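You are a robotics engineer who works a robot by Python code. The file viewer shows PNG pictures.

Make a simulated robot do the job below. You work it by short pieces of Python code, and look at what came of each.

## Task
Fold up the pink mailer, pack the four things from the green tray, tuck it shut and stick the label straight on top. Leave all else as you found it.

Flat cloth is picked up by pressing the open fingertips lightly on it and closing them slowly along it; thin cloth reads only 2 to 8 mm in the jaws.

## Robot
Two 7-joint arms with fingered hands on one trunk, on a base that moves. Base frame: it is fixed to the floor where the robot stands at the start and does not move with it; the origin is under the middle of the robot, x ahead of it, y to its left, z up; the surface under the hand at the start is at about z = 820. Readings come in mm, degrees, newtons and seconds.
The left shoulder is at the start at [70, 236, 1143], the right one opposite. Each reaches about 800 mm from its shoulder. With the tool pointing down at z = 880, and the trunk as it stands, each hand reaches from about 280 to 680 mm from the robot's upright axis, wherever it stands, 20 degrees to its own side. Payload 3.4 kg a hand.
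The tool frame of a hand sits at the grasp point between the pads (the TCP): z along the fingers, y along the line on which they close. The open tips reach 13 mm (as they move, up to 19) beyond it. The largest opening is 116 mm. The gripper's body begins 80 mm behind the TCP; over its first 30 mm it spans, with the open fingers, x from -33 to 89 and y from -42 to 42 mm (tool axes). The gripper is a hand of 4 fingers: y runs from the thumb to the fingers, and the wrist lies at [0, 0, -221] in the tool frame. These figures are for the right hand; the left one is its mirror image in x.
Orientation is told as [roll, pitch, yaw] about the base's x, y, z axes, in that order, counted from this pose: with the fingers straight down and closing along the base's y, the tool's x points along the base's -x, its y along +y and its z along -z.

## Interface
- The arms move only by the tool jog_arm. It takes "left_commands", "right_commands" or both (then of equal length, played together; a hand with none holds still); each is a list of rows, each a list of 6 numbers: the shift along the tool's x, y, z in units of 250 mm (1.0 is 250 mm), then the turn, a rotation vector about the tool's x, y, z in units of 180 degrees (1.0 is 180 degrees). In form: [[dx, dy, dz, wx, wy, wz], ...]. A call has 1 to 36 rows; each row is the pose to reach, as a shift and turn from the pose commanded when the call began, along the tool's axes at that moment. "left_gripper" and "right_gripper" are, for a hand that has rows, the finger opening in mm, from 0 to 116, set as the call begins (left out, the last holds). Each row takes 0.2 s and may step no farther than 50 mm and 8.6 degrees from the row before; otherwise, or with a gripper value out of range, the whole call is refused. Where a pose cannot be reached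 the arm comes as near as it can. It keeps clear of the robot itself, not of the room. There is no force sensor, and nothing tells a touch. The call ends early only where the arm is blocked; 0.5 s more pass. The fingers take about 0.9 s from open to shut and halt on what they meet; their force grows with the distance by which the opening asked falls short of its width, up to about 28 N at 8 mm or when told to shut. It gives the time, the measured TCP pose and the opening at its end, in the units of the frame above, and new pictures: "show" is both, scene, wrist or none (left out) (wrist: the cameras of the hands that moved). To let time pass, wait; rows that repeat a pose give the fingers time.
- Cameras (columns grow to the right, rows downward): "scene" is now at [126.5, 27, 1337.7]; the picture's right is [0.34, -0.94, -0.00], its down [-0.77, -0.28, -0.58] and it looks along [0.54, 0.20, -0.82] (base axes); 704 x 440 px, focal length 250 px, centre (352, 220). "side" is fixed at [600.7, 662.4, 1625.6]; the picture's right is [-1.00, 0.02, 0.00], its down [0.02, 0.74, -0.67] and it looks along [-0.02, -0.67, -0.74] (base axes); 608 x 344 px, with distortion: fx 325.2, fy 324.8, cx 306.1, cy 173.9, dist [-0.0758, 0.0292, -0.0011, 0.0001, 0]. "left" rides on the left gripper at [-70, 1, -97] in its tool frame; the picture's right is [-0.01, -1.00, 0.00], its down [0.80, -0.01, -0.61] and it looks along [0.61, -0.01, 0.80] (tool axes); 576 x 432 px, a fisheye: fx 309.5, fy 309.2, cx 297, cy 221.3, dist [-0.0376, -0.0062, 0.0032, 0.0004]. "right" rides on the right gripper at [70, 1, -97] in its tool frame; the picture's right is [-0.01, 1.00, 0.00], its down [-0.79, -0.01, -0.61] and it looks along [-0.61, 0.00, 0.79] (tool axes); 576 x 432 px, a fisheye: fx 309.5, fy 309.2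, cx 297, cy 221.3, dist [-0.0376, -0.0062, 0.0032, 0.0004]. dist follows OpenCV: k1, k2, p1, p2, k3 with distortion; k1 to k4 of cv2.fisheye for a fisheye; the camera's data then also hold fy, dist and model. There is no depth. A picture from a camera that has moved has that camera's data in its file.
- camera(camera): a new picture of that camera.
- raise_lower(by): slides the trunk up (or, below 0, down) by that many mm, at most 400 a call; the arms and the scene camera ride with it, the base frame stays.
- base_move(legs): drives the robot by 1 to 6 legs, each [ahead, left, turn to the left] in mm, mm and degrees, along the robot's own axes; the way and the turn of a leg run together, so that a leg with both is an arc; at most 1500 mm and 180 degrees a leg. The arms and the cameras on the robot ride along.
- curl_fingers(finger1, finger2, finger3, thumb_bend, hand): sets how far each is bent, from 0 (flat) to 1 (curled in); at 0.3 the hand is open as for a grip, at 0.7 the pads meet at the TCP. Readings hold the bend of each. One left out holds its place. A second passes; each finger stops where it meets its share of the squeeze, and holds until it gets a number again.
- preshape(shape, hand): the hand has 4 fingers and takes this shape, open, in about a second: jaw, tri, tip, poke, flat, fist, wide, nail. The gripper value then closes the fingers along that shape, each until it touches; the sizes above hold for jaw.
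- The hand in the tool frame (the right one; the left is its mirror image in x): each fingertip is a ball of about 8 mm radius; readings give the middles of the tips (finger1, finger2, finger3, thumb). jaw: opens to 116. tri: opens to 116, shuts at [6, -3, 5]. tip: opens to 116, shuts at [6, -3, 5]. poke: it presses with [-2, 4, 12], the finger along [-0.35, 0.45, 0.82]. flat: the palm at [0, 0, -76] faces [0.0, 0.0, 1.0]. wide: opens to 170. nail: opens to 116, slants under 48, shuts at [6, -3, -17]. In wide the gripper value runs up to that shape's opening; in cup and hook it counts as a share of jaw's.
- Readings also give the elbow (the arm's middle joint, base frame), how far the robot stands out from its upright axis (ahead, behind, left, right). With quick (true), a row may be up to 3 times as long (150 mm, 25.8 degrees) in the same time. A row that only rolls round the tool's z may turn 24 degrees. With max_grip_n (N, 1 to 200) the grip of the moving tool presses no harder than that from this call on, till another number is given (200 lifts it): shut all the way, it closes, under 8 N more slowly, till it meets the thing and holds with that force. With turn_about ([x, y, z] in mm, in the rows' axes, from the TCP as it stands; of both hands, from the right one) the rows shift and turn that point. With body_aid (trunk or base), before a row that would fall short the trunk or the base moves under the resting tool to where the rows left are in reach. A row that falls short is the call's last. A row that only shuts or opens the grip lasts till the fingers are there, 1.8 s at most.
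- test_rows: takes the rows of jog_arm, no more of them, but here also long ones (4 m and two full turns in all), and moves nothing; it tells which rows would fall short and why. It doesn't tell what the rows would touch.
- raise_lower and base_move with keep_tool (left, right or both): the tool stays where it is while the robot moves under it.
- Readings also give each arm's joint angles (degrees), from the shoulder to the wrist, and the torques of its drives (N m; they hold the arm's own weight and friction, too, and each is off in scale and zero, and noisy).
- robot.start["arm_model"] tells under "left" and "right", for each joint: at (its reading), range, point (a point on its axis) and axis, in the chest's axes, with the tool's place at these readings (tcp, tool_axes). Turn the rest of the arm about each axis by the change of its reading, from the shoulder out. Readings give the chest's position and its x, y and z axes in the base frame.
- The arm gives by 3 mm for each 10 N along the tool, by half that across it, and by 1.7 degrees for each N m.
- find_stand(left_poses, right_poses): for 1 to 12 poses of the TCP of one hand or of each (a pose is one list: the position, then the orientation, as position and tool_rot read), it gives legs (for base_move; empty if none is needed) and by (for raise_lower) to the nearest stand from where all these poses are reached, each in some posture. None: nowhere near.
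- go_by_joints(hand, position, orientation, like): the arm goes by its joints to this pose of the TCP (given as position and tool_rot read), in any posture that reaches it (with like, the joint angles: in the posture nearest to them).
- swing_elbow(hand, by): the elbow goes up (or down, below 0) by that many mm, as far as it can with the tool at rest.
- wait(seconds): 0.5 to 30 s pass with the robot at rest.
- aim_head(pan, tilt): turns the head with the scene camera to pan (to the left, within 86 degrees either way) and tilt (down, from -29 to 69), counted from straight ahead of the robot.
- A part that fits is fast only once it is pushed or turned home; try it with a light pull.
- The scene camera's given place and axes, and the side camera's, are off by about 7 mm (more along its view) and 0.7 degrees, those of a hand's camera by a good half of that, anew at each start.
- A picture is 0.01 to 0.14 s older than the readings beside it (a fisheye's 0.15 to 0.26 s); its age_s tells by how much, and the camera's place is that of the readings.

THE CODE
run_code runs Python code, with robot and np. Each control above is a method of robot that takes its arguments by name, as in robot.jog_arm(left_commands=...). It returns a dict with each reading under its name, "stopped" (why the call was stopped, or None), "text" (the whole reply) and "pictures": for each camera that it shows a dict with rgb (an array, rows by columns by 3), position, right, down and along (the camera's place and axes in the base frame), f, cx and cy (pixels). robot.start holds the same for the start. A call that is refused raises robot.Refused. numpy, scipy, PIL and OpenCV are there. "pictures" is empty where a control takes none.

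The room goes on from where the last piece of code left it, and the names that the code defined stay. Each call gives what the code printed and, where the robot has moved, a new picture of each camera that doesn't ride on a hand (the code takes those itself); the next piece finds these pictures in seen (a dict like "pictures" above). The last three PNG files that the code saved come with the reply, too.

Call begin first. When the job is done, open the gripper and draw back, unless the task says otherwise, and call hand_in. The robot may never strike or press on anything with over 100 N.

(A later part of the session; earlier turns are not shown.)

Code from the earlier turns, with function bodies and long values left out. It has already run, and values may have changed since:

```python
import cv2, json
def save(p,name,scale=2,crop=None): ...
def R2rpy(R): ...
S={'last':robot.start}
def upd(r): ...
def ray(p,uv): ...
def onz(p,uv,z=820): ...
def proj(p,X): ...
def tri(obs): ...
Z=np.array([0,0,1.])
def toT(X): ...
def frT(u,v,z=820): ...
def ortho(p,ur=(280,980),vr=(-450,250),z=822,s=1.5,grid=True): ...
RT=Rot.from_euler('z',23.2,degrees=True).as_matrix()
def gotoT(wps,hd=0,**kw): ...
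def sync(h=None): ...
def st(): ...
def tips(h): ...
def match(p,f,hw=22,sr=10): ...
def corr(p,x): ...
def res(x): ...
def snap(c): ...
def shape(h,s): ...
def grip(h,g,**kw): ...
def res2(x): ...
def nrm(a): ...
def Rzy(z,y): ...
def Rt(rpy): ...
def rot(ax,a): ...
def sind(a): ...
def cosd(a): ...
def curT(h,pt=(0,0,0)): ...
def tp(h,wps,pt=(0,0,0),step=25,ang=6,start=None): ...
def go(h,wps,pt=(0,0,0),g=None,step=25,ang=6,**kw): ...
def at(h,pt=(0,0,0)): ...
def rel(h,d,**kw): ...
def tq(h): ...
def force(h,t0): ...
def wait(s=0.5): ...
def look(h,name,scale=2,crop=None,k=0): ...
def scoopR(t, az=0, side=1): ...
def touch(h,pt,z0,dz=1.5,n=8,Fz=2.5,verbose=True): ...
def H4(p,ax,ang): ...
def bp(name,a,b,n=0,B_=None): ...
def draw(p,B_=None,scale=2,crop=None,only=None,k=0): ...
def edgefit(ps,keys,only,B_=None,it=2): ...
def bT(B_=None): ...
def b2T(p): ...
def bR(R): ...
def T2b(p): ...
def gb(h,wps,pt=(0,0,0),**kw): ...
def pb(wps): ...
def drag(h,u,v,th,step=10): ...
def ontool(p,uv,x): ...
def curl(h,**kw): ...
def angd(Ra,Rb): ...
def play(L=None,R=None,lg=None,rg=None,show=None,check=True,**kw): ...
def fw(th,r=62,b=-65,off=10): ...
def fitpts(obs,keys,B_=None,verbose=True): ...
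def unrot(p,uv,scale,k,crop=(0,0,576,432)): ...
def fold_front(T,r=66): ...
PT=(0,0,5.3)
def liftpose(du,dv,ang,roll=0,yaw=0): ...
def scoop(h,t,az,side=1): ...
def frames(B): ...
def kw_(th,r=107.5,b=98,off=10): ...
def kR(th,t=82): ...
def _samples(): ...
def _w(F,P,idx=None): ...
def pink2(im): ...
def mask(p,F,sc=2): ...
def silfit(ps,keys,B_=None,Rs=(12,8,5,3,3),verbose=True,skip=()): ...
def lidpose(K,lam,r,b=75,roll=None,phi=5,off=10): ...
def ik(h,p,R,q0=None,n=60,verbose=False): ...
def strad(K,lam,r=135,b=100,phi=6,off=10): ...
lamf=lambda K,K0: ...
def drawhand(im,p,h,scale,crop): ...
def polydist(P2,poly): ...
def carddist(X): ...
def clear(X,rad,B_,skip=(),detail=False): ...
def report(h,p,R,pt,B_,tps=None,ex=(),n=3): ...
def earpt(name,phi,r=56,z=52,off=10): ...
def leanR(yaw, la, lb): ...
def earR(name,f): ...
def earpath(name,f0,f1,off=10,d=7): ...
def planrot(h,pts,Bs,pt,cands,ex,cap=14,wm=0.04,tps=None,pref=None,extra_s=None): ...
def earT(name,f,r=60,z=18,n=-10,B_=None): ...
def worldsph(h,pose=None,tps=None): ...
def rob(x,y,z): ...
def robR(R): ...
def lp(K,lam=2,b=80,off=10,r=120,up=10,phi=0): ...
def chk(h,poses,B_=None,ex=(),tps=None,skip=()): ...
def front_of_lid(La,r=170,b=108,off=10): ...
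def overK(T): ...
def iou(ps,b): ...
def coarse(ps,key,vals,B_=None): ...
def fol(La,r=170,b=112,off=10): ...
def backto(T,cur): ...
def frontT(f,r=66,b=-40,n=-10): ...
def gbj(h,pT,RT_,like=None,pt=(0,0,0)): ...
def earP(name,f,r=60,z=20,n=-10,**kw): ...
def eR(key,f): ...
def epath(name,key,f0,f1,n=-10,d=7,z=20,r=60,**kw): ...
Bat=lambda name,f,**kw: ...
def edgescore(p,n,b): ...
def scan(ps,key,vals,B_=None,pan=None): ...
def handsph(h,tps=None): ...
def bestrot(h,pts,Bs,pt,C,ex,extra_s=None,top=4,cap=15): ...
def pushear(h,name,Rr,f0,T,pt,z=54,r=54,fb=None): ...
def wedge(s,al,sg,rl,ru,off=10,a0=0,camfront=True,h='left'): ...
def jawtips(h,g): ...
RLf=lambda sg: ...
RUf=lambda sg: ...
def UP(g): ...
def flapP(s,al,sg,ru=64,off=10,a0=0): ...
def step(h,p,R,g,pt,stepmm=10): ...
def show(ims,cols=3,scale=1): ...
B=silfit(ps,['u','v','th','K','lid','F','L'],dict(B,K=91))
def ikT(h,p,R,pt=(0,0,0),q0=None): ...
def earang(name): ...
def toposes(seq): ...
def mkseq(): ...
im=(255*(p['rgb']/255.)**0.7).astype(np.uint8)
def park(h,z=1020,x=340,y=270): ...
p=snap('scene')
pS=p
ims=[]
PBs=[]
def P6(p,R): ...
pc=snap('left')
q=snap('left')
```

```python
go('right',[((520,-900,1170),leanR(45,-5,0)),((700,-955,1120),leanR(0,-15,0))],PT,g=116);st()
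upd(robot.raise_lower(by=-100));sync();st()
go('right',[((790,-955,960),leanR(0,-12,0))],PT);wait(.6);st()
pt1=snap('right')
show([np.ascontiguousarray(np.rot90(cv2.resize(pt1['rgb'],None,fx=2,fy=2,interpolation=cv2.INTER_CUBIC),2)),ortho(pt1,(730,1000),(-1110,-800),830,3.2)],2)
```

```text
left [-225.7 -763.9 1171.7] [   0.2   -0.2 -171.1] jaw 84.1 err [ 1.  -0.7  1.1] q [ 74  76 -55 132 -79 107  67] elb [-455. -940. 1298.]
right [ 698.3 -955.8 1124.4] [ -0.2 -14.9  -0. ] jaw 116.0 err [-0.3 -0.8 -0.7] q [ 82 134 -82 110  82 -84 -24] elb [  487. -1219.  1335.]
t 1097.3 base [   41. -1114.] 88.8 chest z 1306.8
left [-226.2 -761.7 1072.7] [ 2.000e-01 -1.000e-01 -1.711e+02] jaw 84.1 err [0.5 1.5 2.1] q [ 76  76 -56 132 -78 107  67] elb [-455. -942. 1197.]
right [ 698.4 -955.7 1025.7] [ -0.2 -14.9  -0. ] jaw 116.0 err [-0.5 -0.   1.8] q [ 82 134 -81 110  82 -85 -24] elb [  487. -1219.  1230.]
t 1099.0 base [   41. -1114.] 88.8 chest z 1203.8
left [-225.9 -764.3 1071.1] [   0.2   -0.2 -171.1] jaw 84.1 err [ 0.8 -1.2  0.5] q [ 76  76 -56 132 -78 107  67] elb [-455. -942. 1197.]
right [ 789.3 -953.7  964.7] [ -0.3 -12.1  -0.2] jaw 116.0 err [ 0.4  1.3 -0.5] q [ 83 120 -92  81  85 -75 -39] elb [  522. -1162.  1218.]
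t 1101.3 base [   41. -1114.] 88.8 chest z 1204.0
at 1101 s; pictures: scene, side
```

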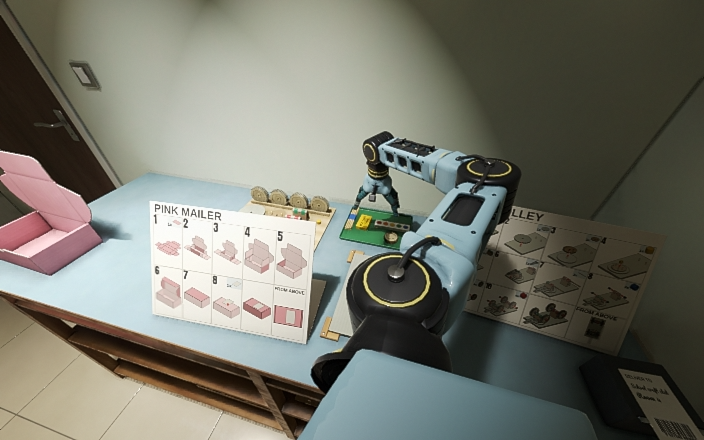

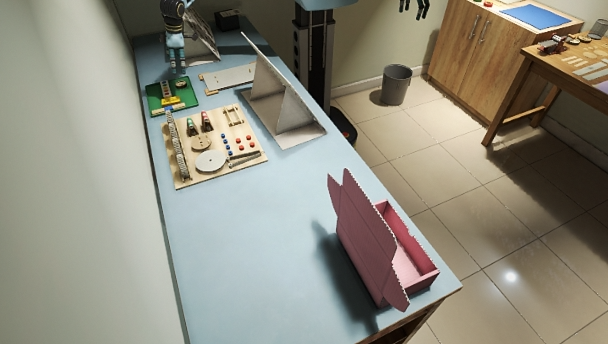

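View /workdir/runs/start0/v026.png

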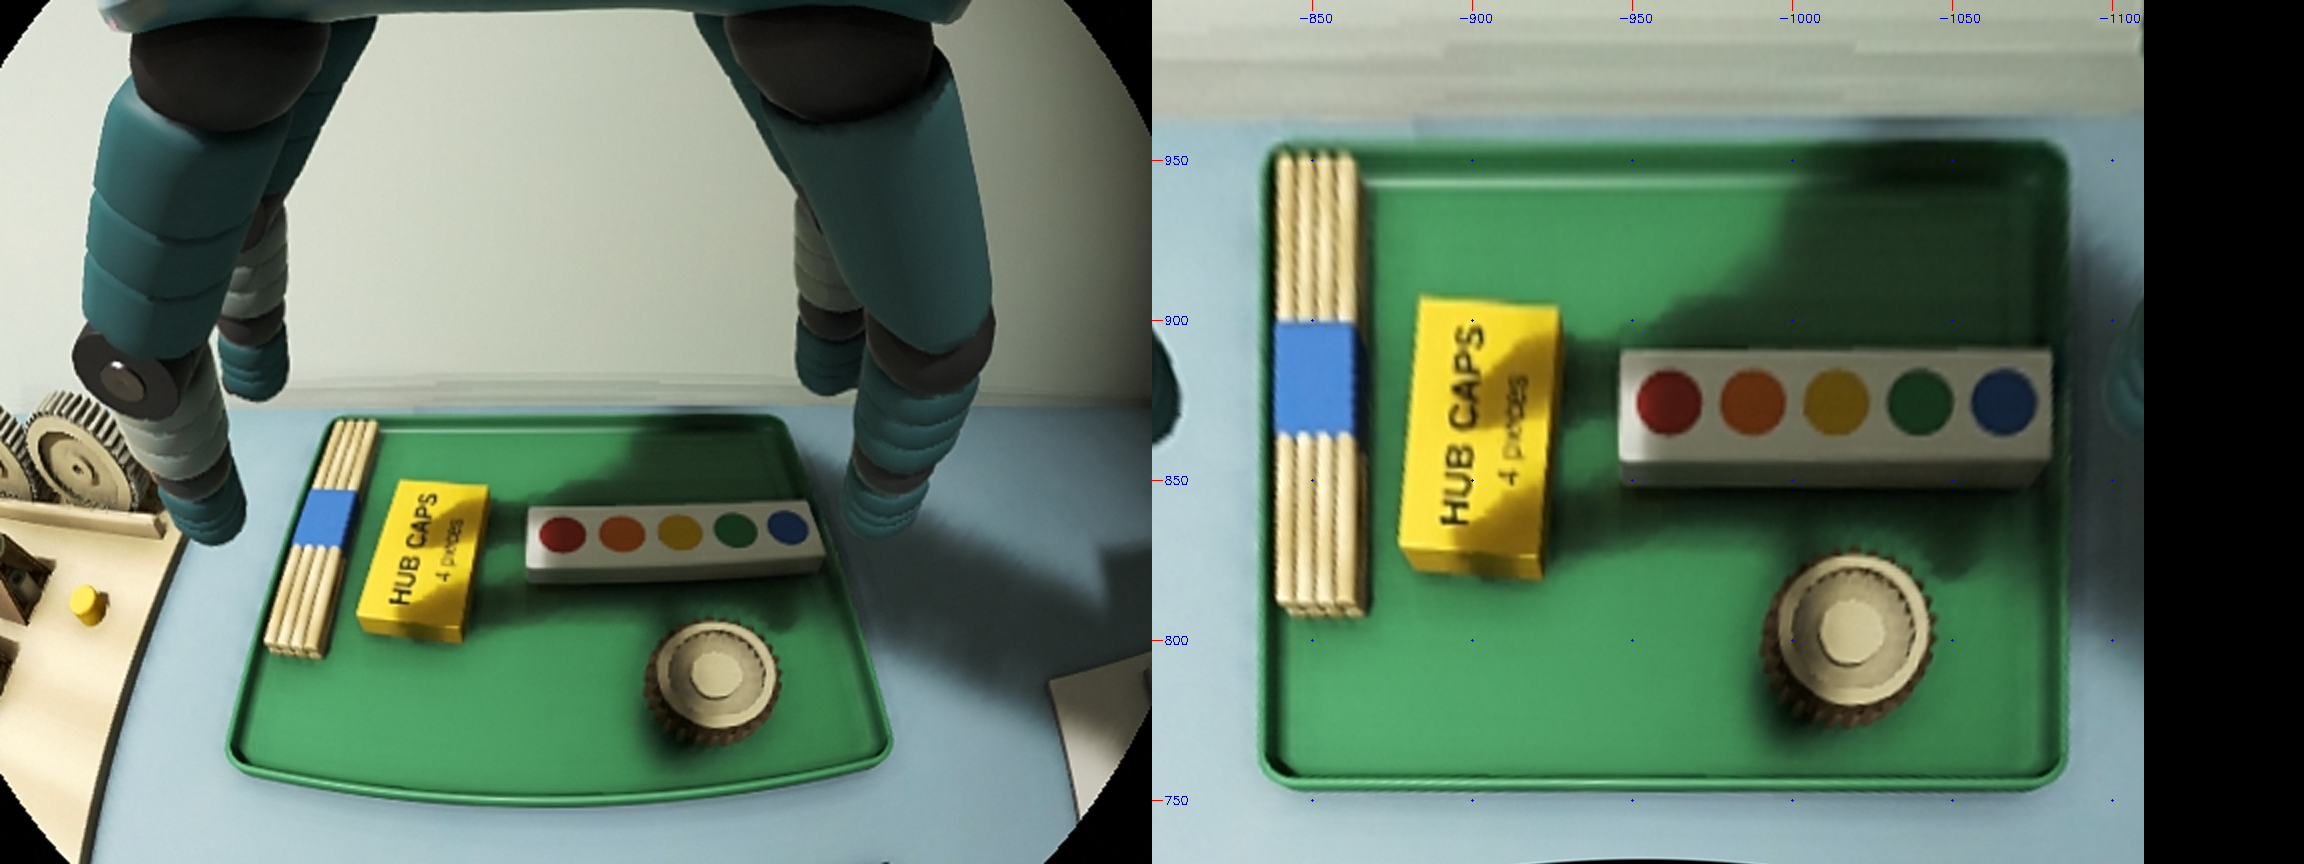

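```python
go('right',[((845,-875,925),leanR(0,-10,0))],PT);wait(.6);st()
pt2=snap('right')
go('right',[((845,-1020,925),leanR(0,-10,0))],PT);wait(.6);st()
pt3=snap('right')
up=lambda p,s=2:cv2.resize(p['rgb'],None,fx=s,fy=s,interpolation=cv2.INTER_CUBIC)
r2=lambda im:np.ascontiguousarray(np.rot90(im,2))
show([r2(up(pt2)),r2(up(pt3))],2)
```

```text
left [-225.8 -764.1 1071. ] [   0.2   -0.2 -171.1] jaw 84.1 err [ 0.9 -1.   0.4] q [ 76  76 -56 132 -78 107  67] elb [-454. -940. 1200.]
right [ 843.6 -875.3  928.4] [ 0.  -9.9 -0.2] jaw 116.0 err [-0.5 -0.3 -1.8] q [ 82  92 -99  42  96 -72 -51] elb [  551. -1034.  1195.]
t 1103.7 base [   41. -1114.] 88.8 chest z 1204.6
left [-225.7 -764.4 1071.1] [   0.2   -0.2 -171.1] jaw 84.1 err [ 1.  -1.2  0.5] q [ 76  76 -56 132 -78 108  67] elb [-457. -940. 1194.]
right [  844.  -1020.9   929.4] [ 0.  -9.9 -0.2] jaw 116.0 err [-0.1 -0.9 -0.8] q [  82  115 -100   58   97  -69  -59] elb [  531. -1145.  1207.]
t 1106.1 base [   41. -1114.] 88.8 chest z 1201.0
at 1106 s; pictures: scene, side
```

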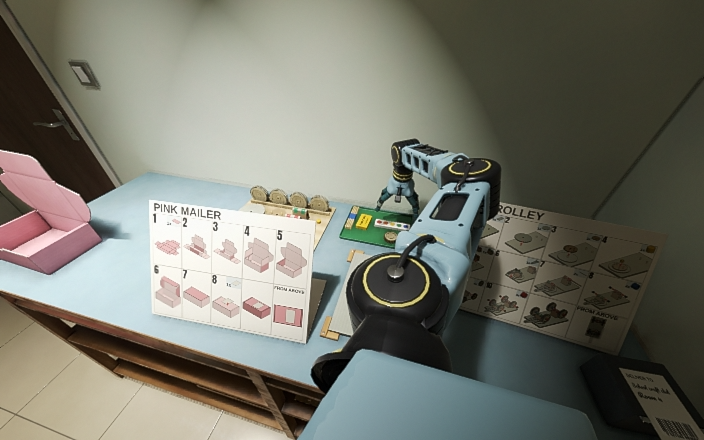

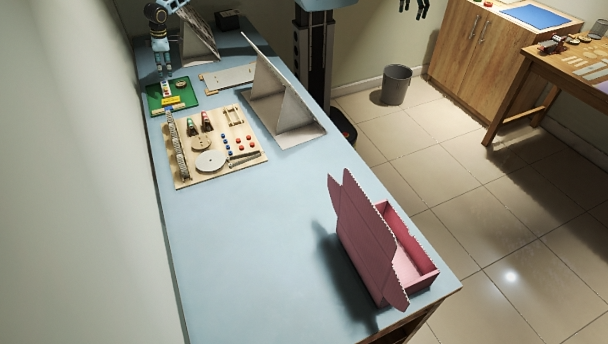

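View /workdir/runs/start0/v027.png

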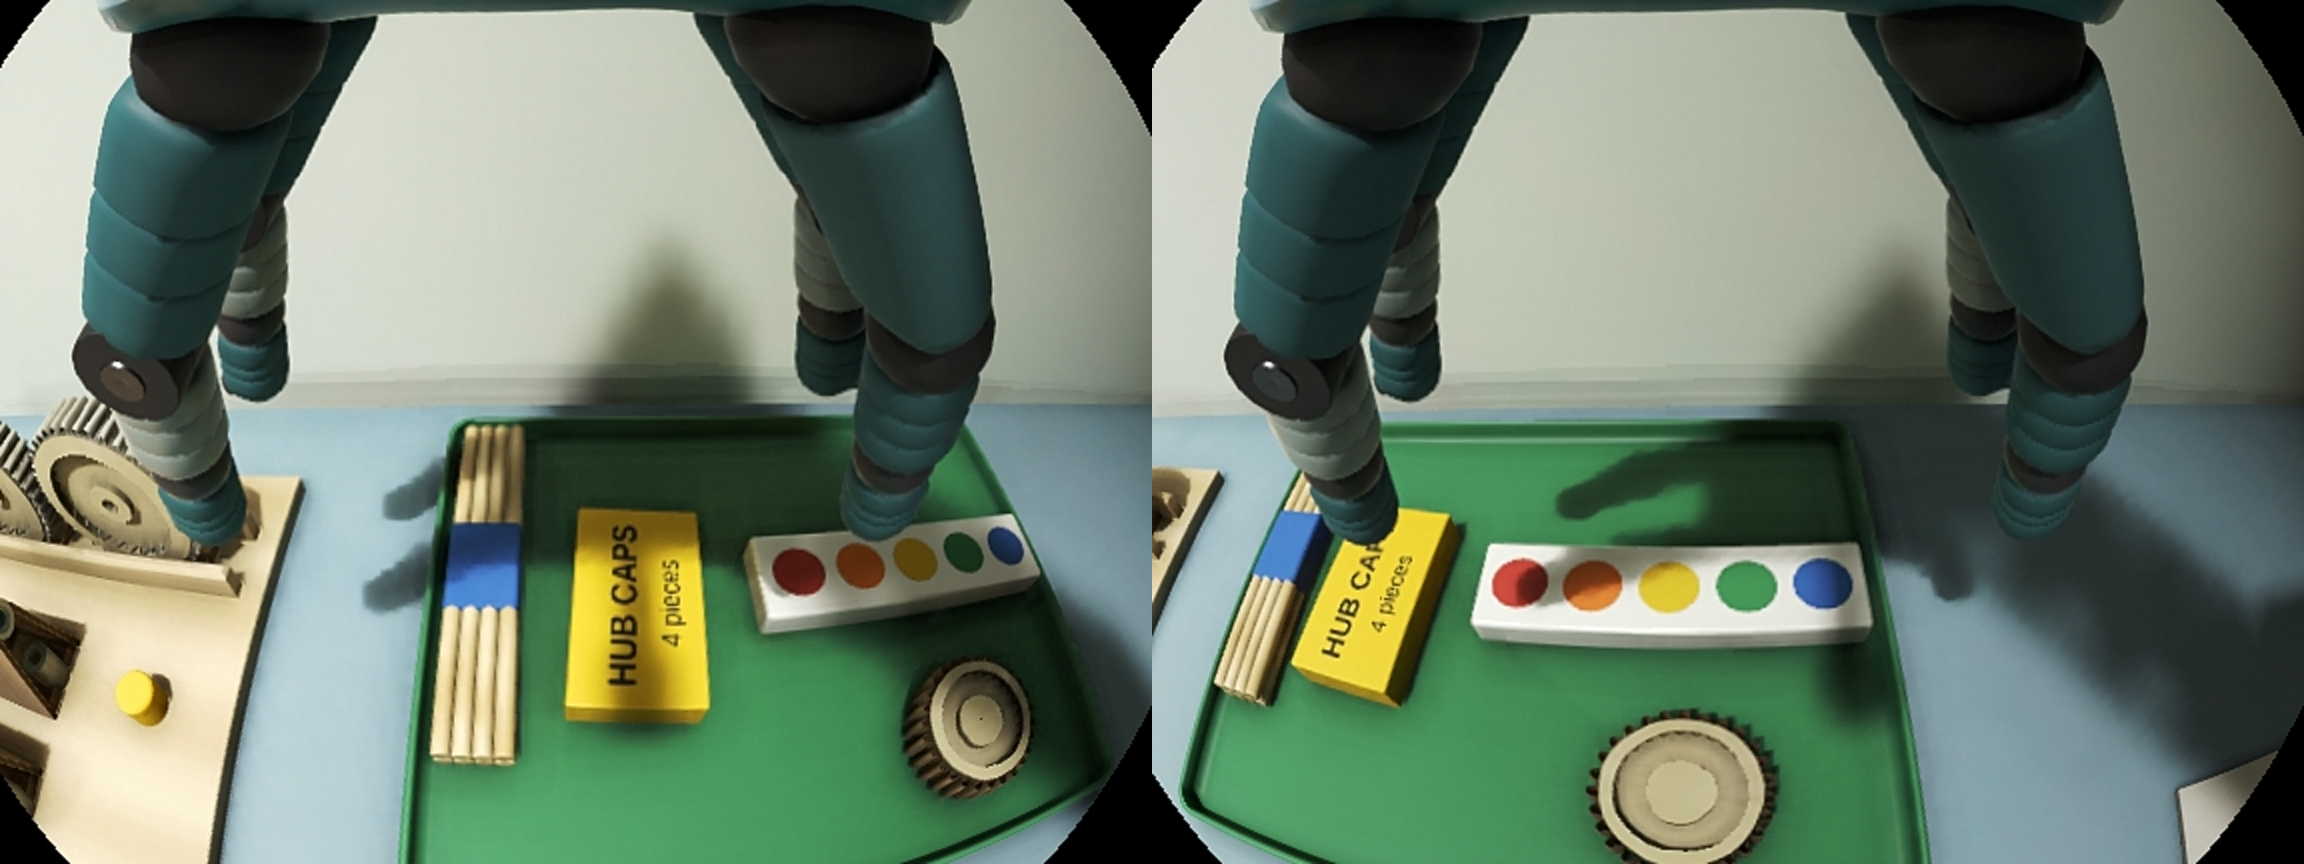

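```python
def ur(x,y,s=2,off=0): return np.array([575-((x-off+.5)/s-.5),431-((y+.5)/s-.5)])
def T3(name,a=None,b=None,c=None):
    obs=[]
    if a:obs.append((pt1,ur(*a)))
    if b:obs.append((pt2,ur(*b)))
    if c:obs.append((pt3,ur(*c,off=1152)))
    X,e=tri(obs);print(name,toT(X).round(1),np.abs(e).max());return toT(X)
T3('red',(562,535),(799,571),(1519,583));T3('blue',(788,527),(1006,546),(1822,584));T3('yel',(680,533),(915,559),(1669,587))
T3('strip top front L',(527,569),(760,613),(1471,625));T3('strip top back L',(528,507),(751,537),(1490,544));T3('strip top front R',(824,558),(1038,574),(1872,627));T3('strip top back R',(808,501),(1010,514),(1859,543))
T3('strip bottom front L',(528,583),(762,633),(1481,640))
T3('hub top front L',(357,617),(566,707),(1292,664));T3('hub top front R',(464,625),(709,710),(1386,694));T3('hub top back R',(489,485),(697,512),(1452,514));T3('hub top back L',(400,480),(579,508))
T3('hub bottom front R',(461,641),(701,724),(1400,706))
T3('wheel',(715,674),(981,720),(1682,791))
T3('band front L',(293,546),(442,606),(1250,578));T3('band front R',(343,547),(518,609),(1292,585));T3('band back L',(310,490),(452,522),(1282,512))
T3('dowel front L',(264,645),(431,755),(1215,684));T3('dowel front R',(321,649),(513,756),(1257,698));T3('dowel back R',(377,421),(522,426))
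T3('tray front L',(232,762),None,(1185,805));T3('tray back R',(783,417),None,(1846,423))
show([ortho(pt2,(790,970),(-950,-800),834,5),ortho(pt1,(750,930),(-1100,-920),840,5)],2)
```

```text
red [ 866.  -961.6  839.2] 1.5
blue [  865.2 -1060.9   840.1] 1.4
yel [  866.1 -1011.6   838.8] 1.3
strip top front L [ 852.2 -946.1  834.3] 2.9
strip top back L [ 882.3 -947.3  838.4] 1.6
strip top front R [  850.1 -1076.    836.3] 1.6
strip top back R [  883.7 -1077.4   836.2] 1.2
strip bottom front L [ 849.2 -947.5  827.8] 1.7
hub top front L [ 823.3 -881.1  838.4] 0.8
hub top front R [ 820.2 -923.2  839.1] 2.0
hub top back R [ 894.4 -929.3  839.2] 1.4
hub top back L [ 897.3 -887.3  840. ] 0.3
hub bottom front R [ 819.9 -922.2  827.6] 1.4
wheel [  797.7 -1016.    839.5] 1.1
band front L [ 856.9 -843.2  838.1] 2.2
band front R [ 857.  -867.4  838.2] 2.2
band back L [ 892.8 -842.4  836.2] 1.8
dowel front L [ 807.8 -842.6  835.3] 1.2
dowel front R [ 808.6 -866.7  835.1] 1.8
dowel back R [ 943.  -866.1  836.9] 0.3
tray front L [ 755.6 -839.4  831.8] 1.0
tray back R [  944.  -1082.4   837.1] 0.8
at 1106 s; pictures: v028.png
```

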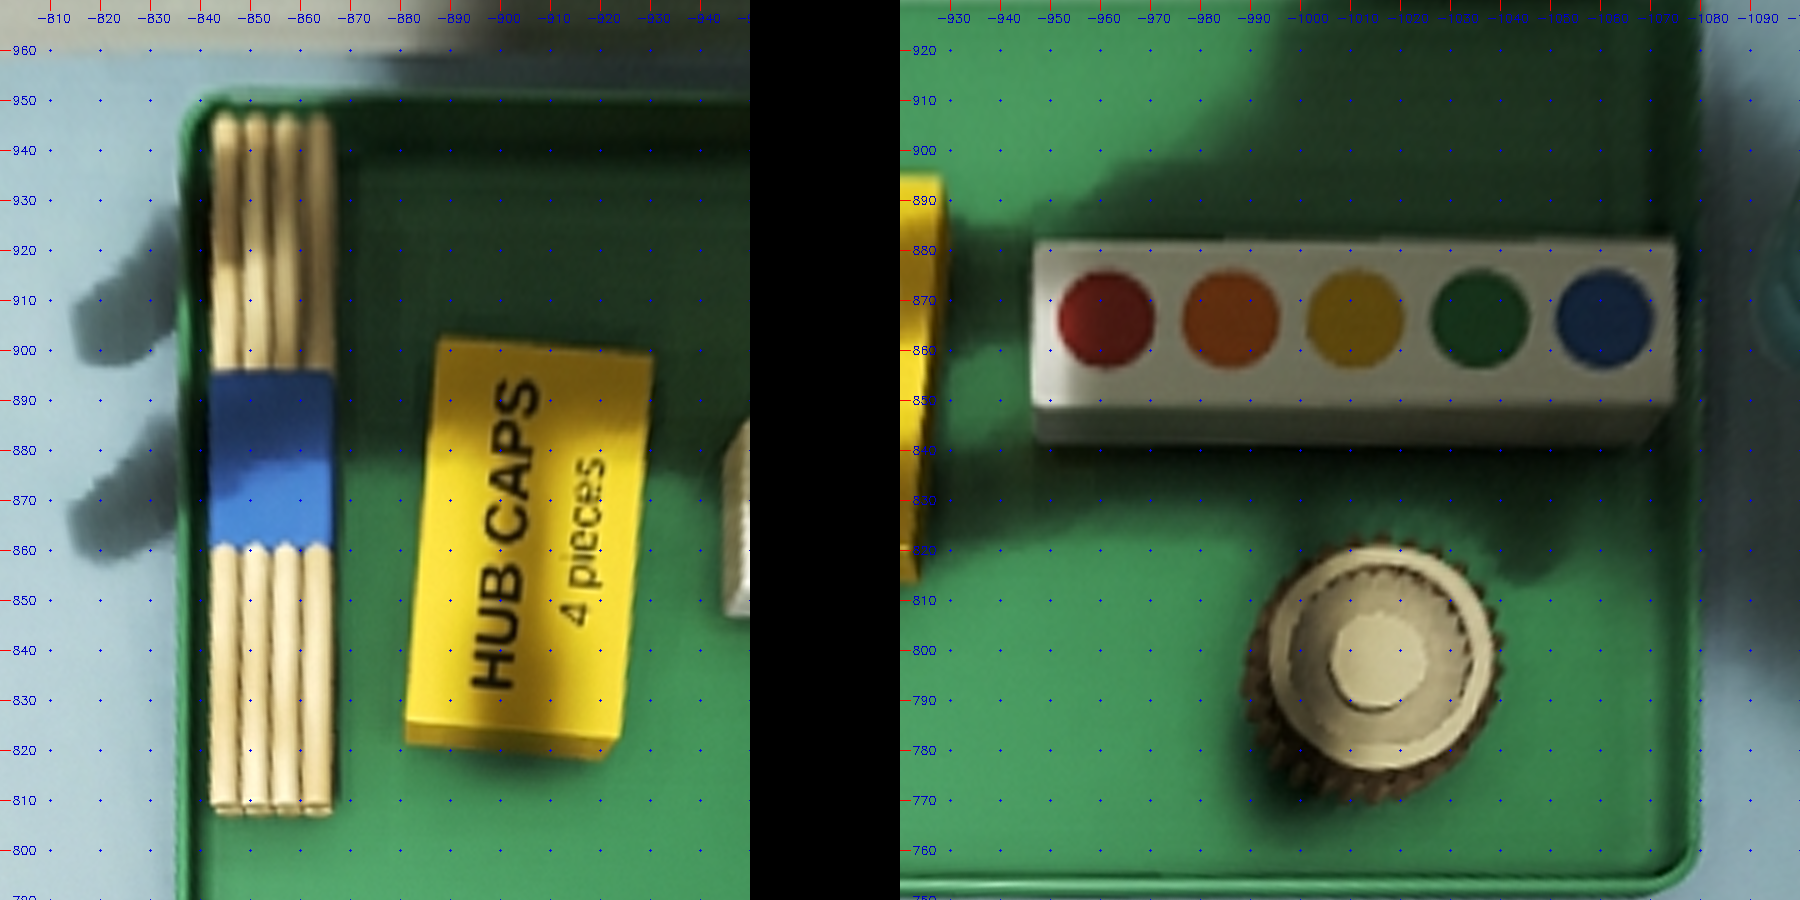

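```python
sd=snap('side')
for uv in [(428,82),(480,120),(487,143),(395,103),(607,205)]:print(uv,toT(onz(sd,uv,0)).round())
go('right',[((835,-1011,930),leanR(-90,-5,0))],PT,g=48)
upd(robot.raise_lower(by=-90,keep_tool='right'));sync();st()
go('right',[((866.5,-1011.5,875),leanR(-90,-1,0))],PT,step=12);wait(.6);st()
p=snap('right');im=up(p)
def mark(im,p,pts,s=2,col=(255,0,0)):
    for X in pts:
        uv=(proj(p,RT@np.array(X,float))[0]+.5)*s-.5;cv2.circle(im,tuple(int(round(x)) for x in uv),3,col,-1)
    return im
mark(im,p,[(866,-961.6,839),(865.5,-1060.9,839),(866,-1011.6,839),(850,-946.5,838),(883,-946.5,838),(850,-1076,838),(883,-1076,838)],col=(0,255,255))
show([im],1)
```

```text
(428, 82) [-1305. -1544.     0.]
(480, 120) [-1336.  -918.     0.]
(487, 143) [-1177.  -685.     0.]
(395, 103) [ -826. -1394.     0.]
(607, 205) [-1463.    93.     0.]
left [-225.6 -762.8  980.8] [   0.2   -0.2 -171.1] jaw 84.1 err [1.1 0.3 0.2] q [ 76  76 -56 132 -78 108  67] elb [-454. -937. 1109.]
right [  835.  -1010.4   934.5] [  5.2   0.  -89.9] jaw 48.1 err [ 0.3  0.7 -0.6] q [ 73 114 -77  52  95 -88  28] elb [  534. -1130.  1139.]
t 1112.0 base [   41. -1114.] 88.8 chest z 1112.5
Traceback (most recent call last):
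  File "code146", line 5, in <module>
    go('right',[((866.5,-1011.5,875),leanR(-90,-1,0))],PT,step=12);wait(.6);st()
    ~~^^^^^^^^^^^^^^^^^^^^^^^^^^^^^^^^^^^^^^^^^^^^^^^^^^^^^^^^^^^^
  File "code21", line 21, in go
    return play(L=ps,lg=g,**kw) if h=='left' else play(R=ps,rg=g,**kw)
                                                  ~~~~^^^^^^^^^^^^^^^^
  File "code35", line 18, in play
    if 'every row is in reach' not in t: raise Short('chunk %d/%d: '%(i,n)+' | '.join(l for l in t['text'].split('\n') if 'fingertips at' not in l))
                                         ^^^^^^^^^^^^^^^^^^^^^^^^^^^^^^^^^^^^^^^^^^^^^^^^^^^^^^^^^^^^^^^^^^^^^^^^^^^^^^^^^^^^^^^^^^^^^^^^^^^^^^^^^^^
Short: chunk 0/6: right hand would fall short: row 6 (row 6: the arm is stretched; short by 10.0 mm and 1.0 degrees; no clear posture reaches the last pose from here; it does with the base -71.0 mm ahead and -71.0 to the left; it does with the tool turned by [6.0, -14.0, 0.0] degrees about the base axes; with body_aid the robot looks for a place from which the rows are in reach)
at 1112 s; pictures: scene, side
```

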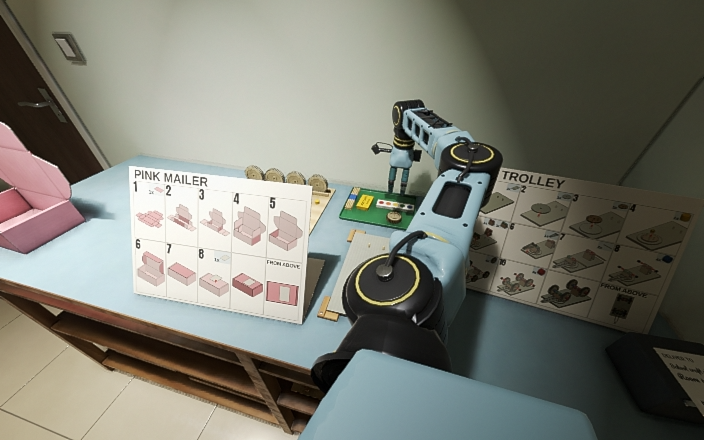

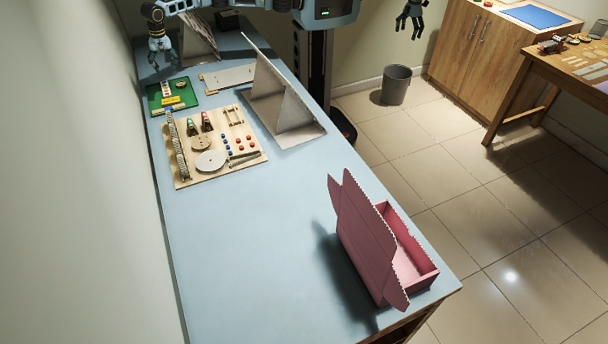

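```python
go('right',[((866.5,-1011.5,870),leanR(-90,-6,0))],PT,step=12);wait(.6);st()
p=snap('right');im=up(p)
def mark(im,p,pts,s=2,col=(255,0,0)):
    for X in pts:
        uv=(proj(p,RT@np.array(X,float))[0]+.5)*s-.5;cv2.circle(im,tuple(int(round(x)) for x in uv),3,col,-1)
    return im
mark(im,p,[(866,-961.6,839),(865.5,-1060.9,839),(866,-1011.6,839),(850,-946.5,838),(883,-946.5,838),(850,-1076,838),(883,-1076,838)],col=(0,255,255))
mark(im,p,list(tips('right')))
show([im],1)
```

```text
left [-225.1 -763.1  980.6] [   0.2   -0.2 -171.1] jaw 84.1 err [ 1.5  0.1 -0. ] q [ 76  76 -56 132 -78 108  67] elb [-456. -940. 1109.]
right [  865.9 -1012.1   874.8] [  5.9  -0.2 -89.9] jaw 48.1 err [-0.  -0.6 -0.5] q [ 77 103 -92  34 101 -79  20] elb [  548. -1085.  1117.]
t 1114.3 base [   41. -1114.] 88.8 chest z 1112.5
at 1114 s; pictures: scene, side, v029.png
```

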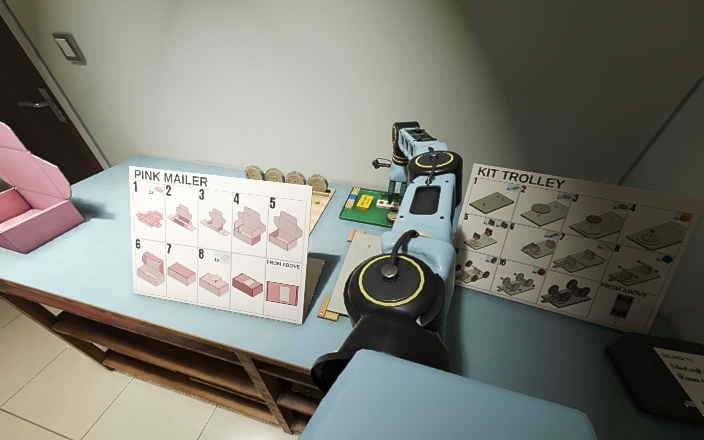

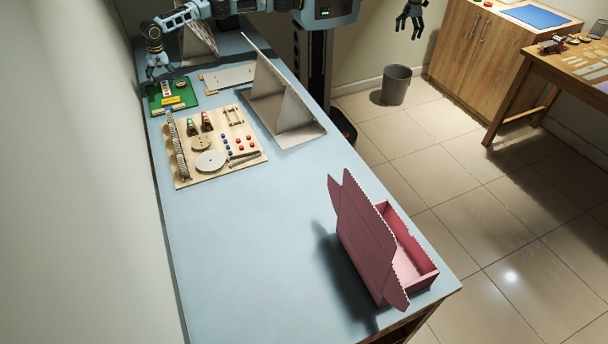

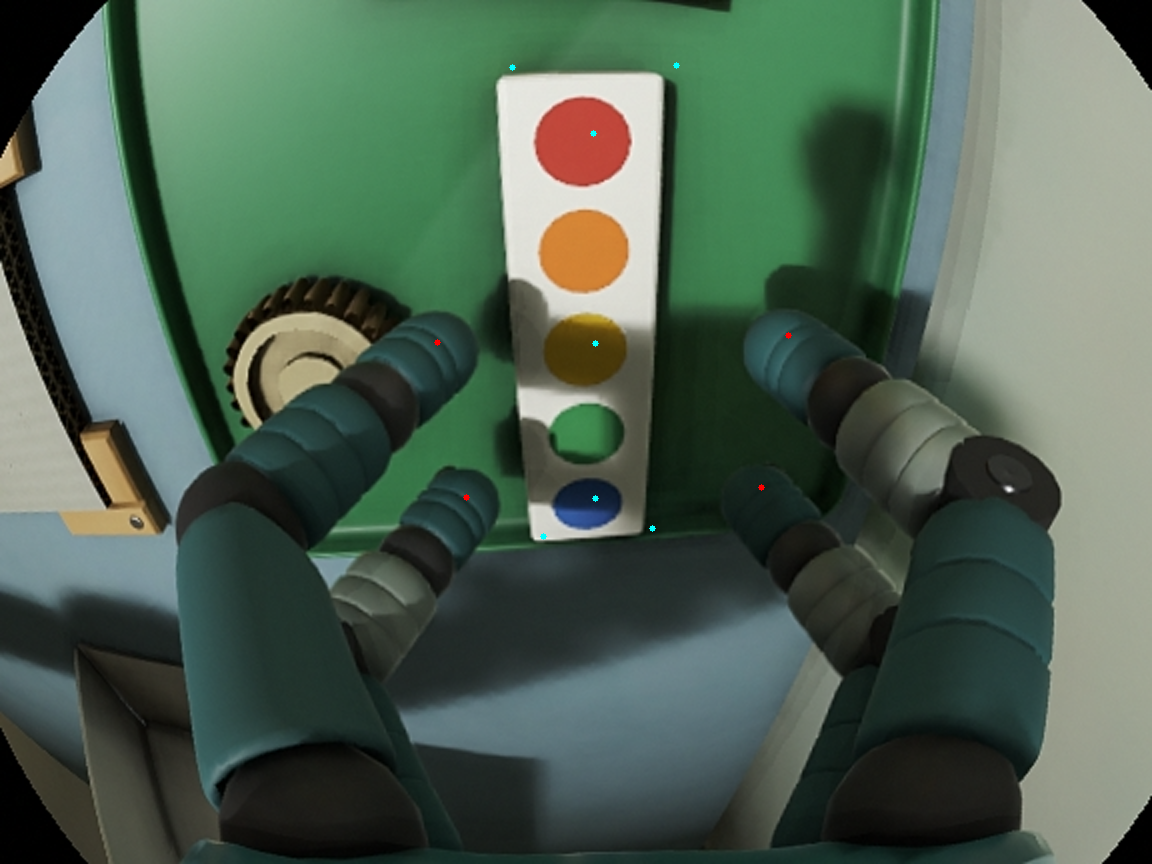

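```python
go('right',[((864.2,-1013,850),leanR(-90,-5,0))],PT,step=10)
t0=touch('right',PT,840,dz=1.2,n=7,Fz=1.5)
print(tips('right').round(1))
zc=at('right',PT)[2];p,_=curT('right',PT);go('right',[((p[0],p[1],zc+0.3),None)],PT)
grip('right',0,max_grip_n=14);print(S['last']['right_gripper_width'],tips('right').round(1))
go('right',[((860,-1011,852),None),((845,-1008,890),None)],PT,step=10);wait(.5)
p=snap('right');print(S['last']['right_gripper_width']);show([up(p,1.6)],1)
```

```text
right 838.8 [  863.6 -1011.7   838.4] [ 0.8  0.3 -0.2]
right 837.6 [  864.4 -1012.4   837.3] [0.6 0.2 0.9]
right 836.4 [  864.  -1013.8   836.5] [-0.  -0.4  0.2]
right 835.2 [  863.3 -1013.7   834.6] [-0.6 -0.8  0.9]
right 834.0 [  862.9 -1011.2   834.7] [ 0.2 -1.1  2.7]
[[  894.5  -991.3   838.7]
 [  895.5 -1029.5   837.1]
 [  831.4 -1030.    833.8]
 [  830.7  -992.7   833.1]]
29.8 [[  888.1  -992.6   837.2]
 [  886.5 -1030.1   837.1]
 [  838.4 -1030.7   832.7]
 [  839.7  -992.1   832.9]]
30.1
at 1123 s; pictures: scene, side, v030.png
```

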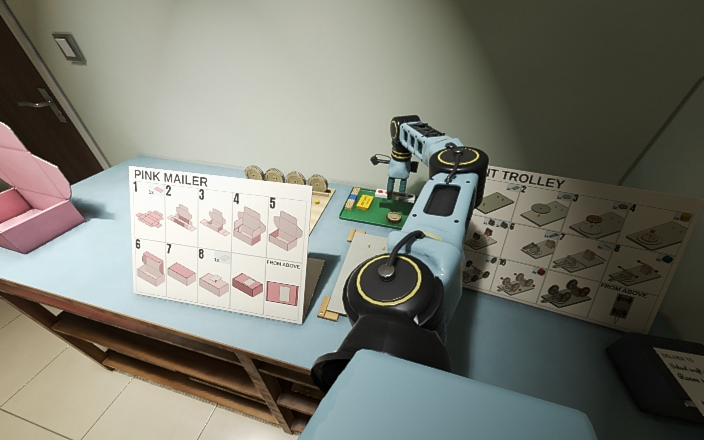

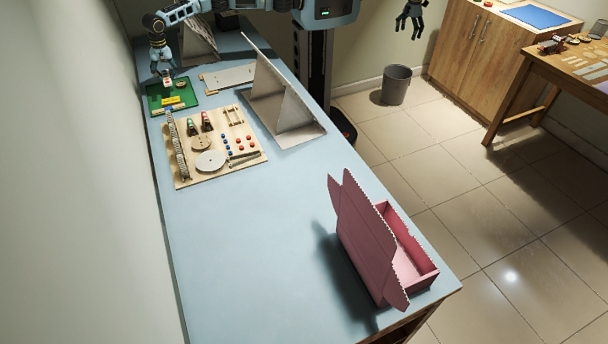

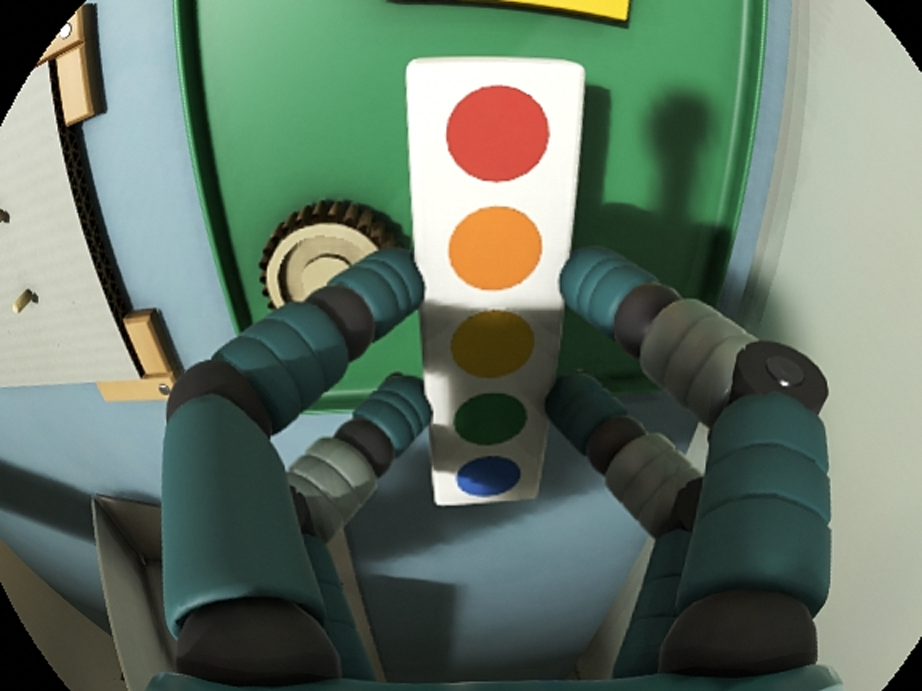

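```python
def tobox(Rc):
    p,R=curT('right',PT)
    go('right',[((min(p[0],800),-1010,940),None)],PT,step=15)
    upd(robot.raise_lower(by=float(1175-S['last']['chest position'][2])));sync()
    gotoT([(-150,-1114,89)])
    go('right',[((430,-985,1010),Rc),((290,-900,1010),Rc)],PT,step=20,ang=5)
    gotoT([(-150,-130,89)])
    upd(robot.aim_head(pan=-55,tilt=48));sync();st()
Rs=rot(Z,90)@leanR(-90,-5,0)
tobox(Rs);print(S['last']['right_gripper_width'])
ps=[snap('scene'),snap('side')]
b=silfit(ps,['u','v','th','K','F','lid'])
show([draw(ps[0],b,1.6),up(snap('right'),1.6)],2)
```

```text
left [-421.7  202.5 1042.6] [ 2.000e-01 -1.000e-01 -1.708e+02] jaw 84.1 err [ 0.3  0.1 -0.5] q [ 78  76 -58 132 -78 108  67] elb [-651.   27. 1170.]
right [ 284.1   70.2 1016.2] [5.  0.  0.4] jaw 29.1 err [ 1.4  0.1 -0.7] q [ 80 136 -68 141 106 -88   6] elb [ 289. -254. 1212.]
t 1142.1 base [-158. -145.] 88.9 chest z 1170.7
29.1
u=454.2(0.4) v=75.2(0.3) th=-2.2(0.1) K=89.8(0.6) F=85.1(0.7) lid=-2.1(0.8) n [268, 348]
at 1142 s; pictures: scene, side
```

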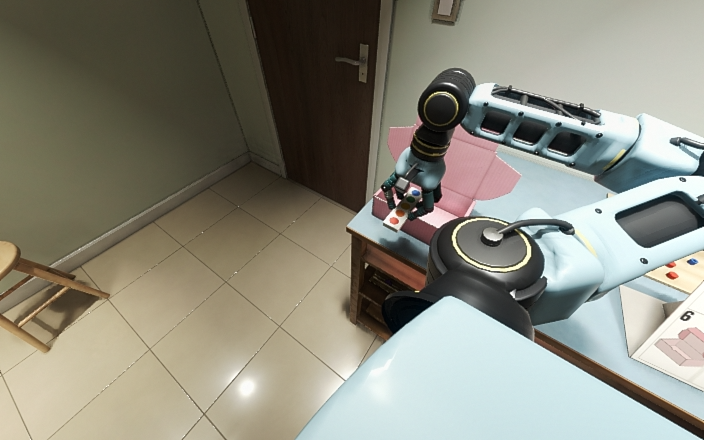

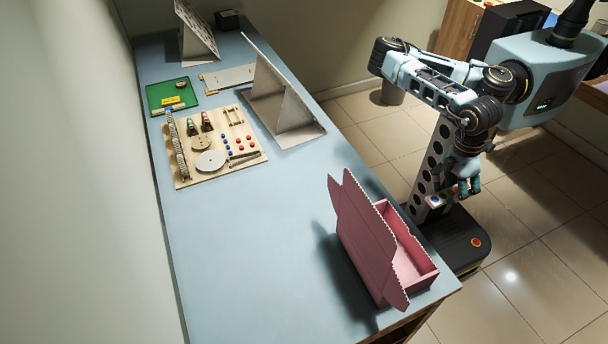

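```python
gb('right',[((-60,50,125),Rs),((2,50,110),Rs)],PT);wait(.6)
p=snap('right');b=silfit([p,snap('side')],['u','v','th','K','F','lid']);B.update(u=b['u'],v=b['v'],th=b['th'])
def intool(p,uv,z):
    c,R=p['tool'];d=ray(p,uv)[0]@R;o=(p['position']-c)@R;return o+d*(z-o[2])/d[2]
for uv in [(408,60),(584,63),(435,505),(537,498)]:print(intool(p,np.array(uv)/1.6,2.5).round(1))
show([draw(p,b,1.8)],1)
```

```text
u=453.3(0.4) v=74.6(0.2) th=-1.8(0.1) K=90.1(0.5) F=89.1(0.4) lid=-2.6(0.7) n [109, 339]
[ 64.9 -16.8   2.5]
[64.6 15.9  2.5]
[-67.  -19.3   2.5]
[-63.4  14.4   2.5]
at 1146 s; pictures: scene, side, v032.png
```

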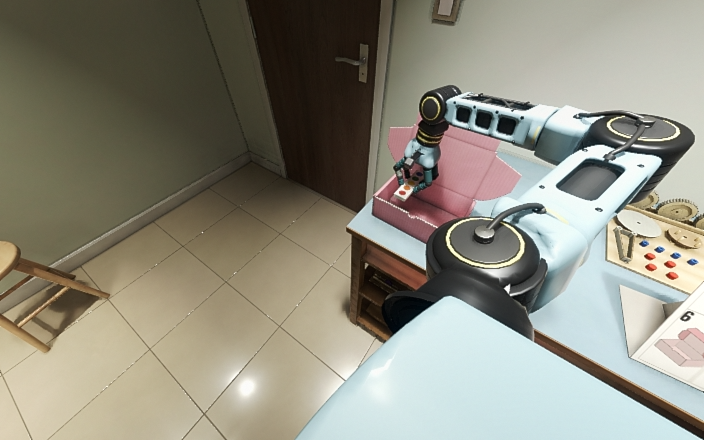

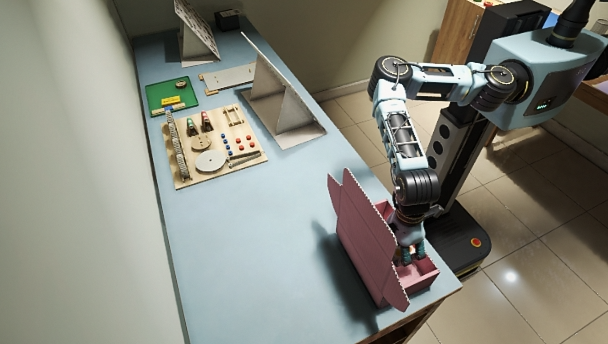

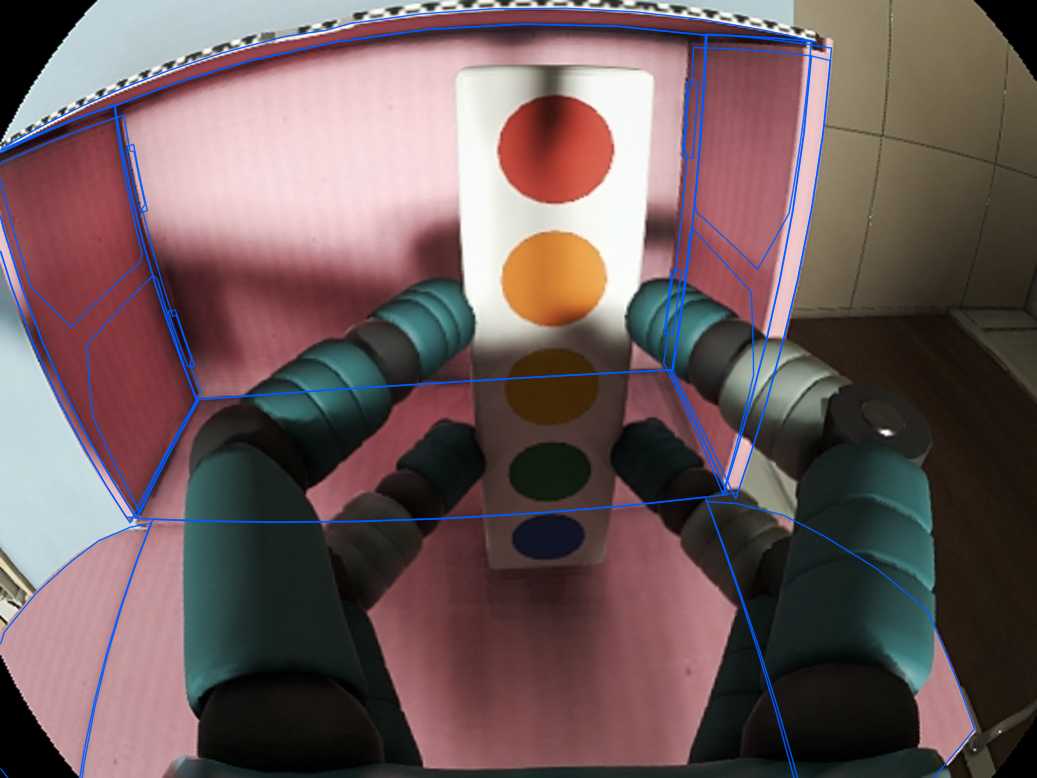

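```python
print(report('right',b2T((4,52,12)),bR(Rs),np.array(PT),B,jawtips('right',40),n=5))
gb('right',[((1,52,95),Rs),((2,52,40),Rs),((4,52,20),Rs)],PT,step=12)
t0=touch('right',PT,837,dz=1.2,n=7,Fz=1.5)
grip('right',40);gb('right',[((3,48,60),None),((-10,20,125),leanR(0,-3,0))],PT,step=15);grip('right',100);wait(.5)
p=snap('right');show([draw(p,B,1.6)],1)
```

```text
base/t2:-0 table/t2:2 L2/p0:6 FL/p0:9 KL/p1:9
right 835.8 [458.9 124.8 834.3] [0.5 0.2 0.2]
right 834.6 [459.  124.7 834.2] [ 0.9  0.6 -1.4]
right 833.4 [458.6 126.6 834.8] [-0.1 -0.   2.8]
at 1155 s; pictures: scene, side, v033.png
```

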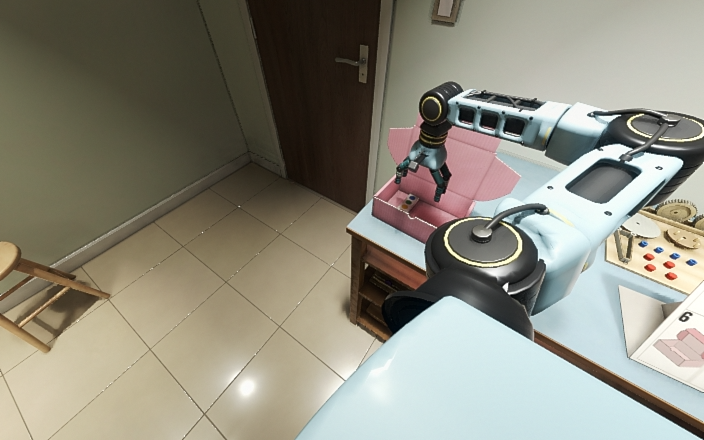

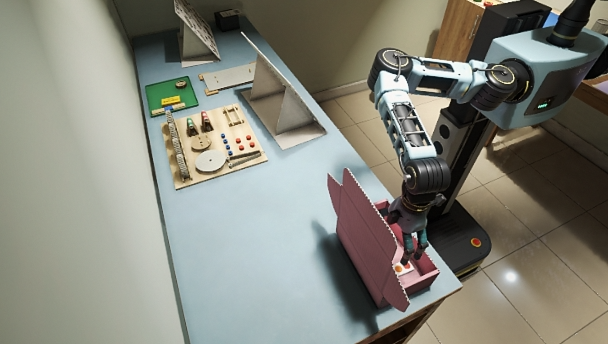

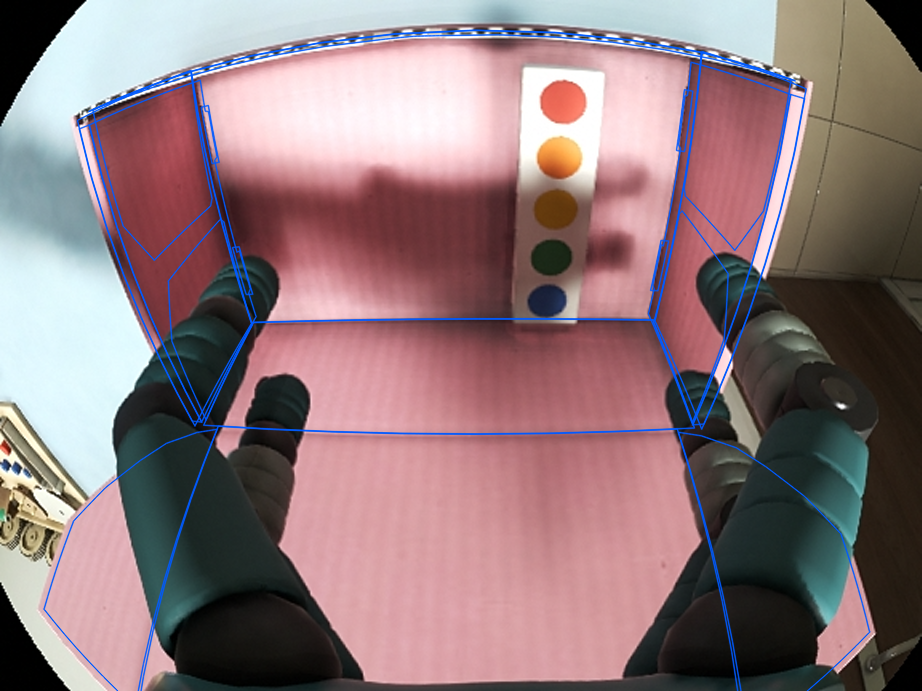

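```python
def slide(u,v):
    x,y,h=S['last']['robot x, y, heading'];d=frT(u,v)[:2]-(x,y);a=np.radians(h)
    r=upd(robot.base_move(legs=[[float(d[0]*np.cos(a)+d[1]*np.sin(a)),float(-d[0]*np.sin(a)+d[1]*np.cos(a)),0.]]));sync()
    if r['stopped']:print('STOPPED',r['stopped'])
def baseT(): x,y,h=S['last']['robot x, y, heading'];return toT([x,y,0])[:2],h-23.2
def totray(vb=-1090,g=60,R=None):
    R=leanR(0,-5,0) if R is None else R
    (u0,v0),_=baseT()
    go('right',[((380,curT('right')[0][1],1010),None),((290,v0+215,1010),leanR(0,0,0))],PT,g=g)
    gotoT([(-150,vb,90)])
    go('right',[((430,-985,1010),R),((610,-1000,960),R)],PT,step=20)
    slide(15,vb);(u0,v0),h=baseT();slide(36,vb);print(baseT())
    upd(robot.raise_lower(by=float(1120-S['last']['chest position'][2]),keep_tool='right'));sync()
    upd(robot.aim_head(pan=-75,tilt=38));sync()
totray(g=50)
Rh=leanR(-4.5,-5,0)
go('right',[((820,-930,920),Rh),((856,-905.5,872),Rh)],PT,step=15);wait(.6);st()
p=snap('right');im=up(p)
HUB=[(823.3,-881.1,839),(820.2,-923.2,839),(894.4,-929.3,839),(897.3,-887.3,839)]
mark(im,p,HUB+[(808,-842.6,836),(808,-866.8,836),(857,-867,837),(893,-867,837)],col=(255,0,255))
show([im],1)
```

```text
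(array([   34.40170856, -1090.97347468]), 90.5)
left [-239.7 -749.7 1002.7] [   0.2   -0.2 -169.4] jaw 84.1 err [0.9 1.  0.6] q [ 85  77 -63 131 -76 107  67] elb [-463. -935. 1129.]
right [ 856.1 -904.4  875.9] [ 0.4 -4.8 -4.5] jaw 49.9 err [ 0.5  1.1 -1.4] q [ 82  88 -96  17 102 -81 -66] elb [ 540. -977. 1116.]
t 1176.3 base [   34. -1091.] 90.5 chest z 1122.9
at 1176 s; pictures: scene, side, v034.png
```

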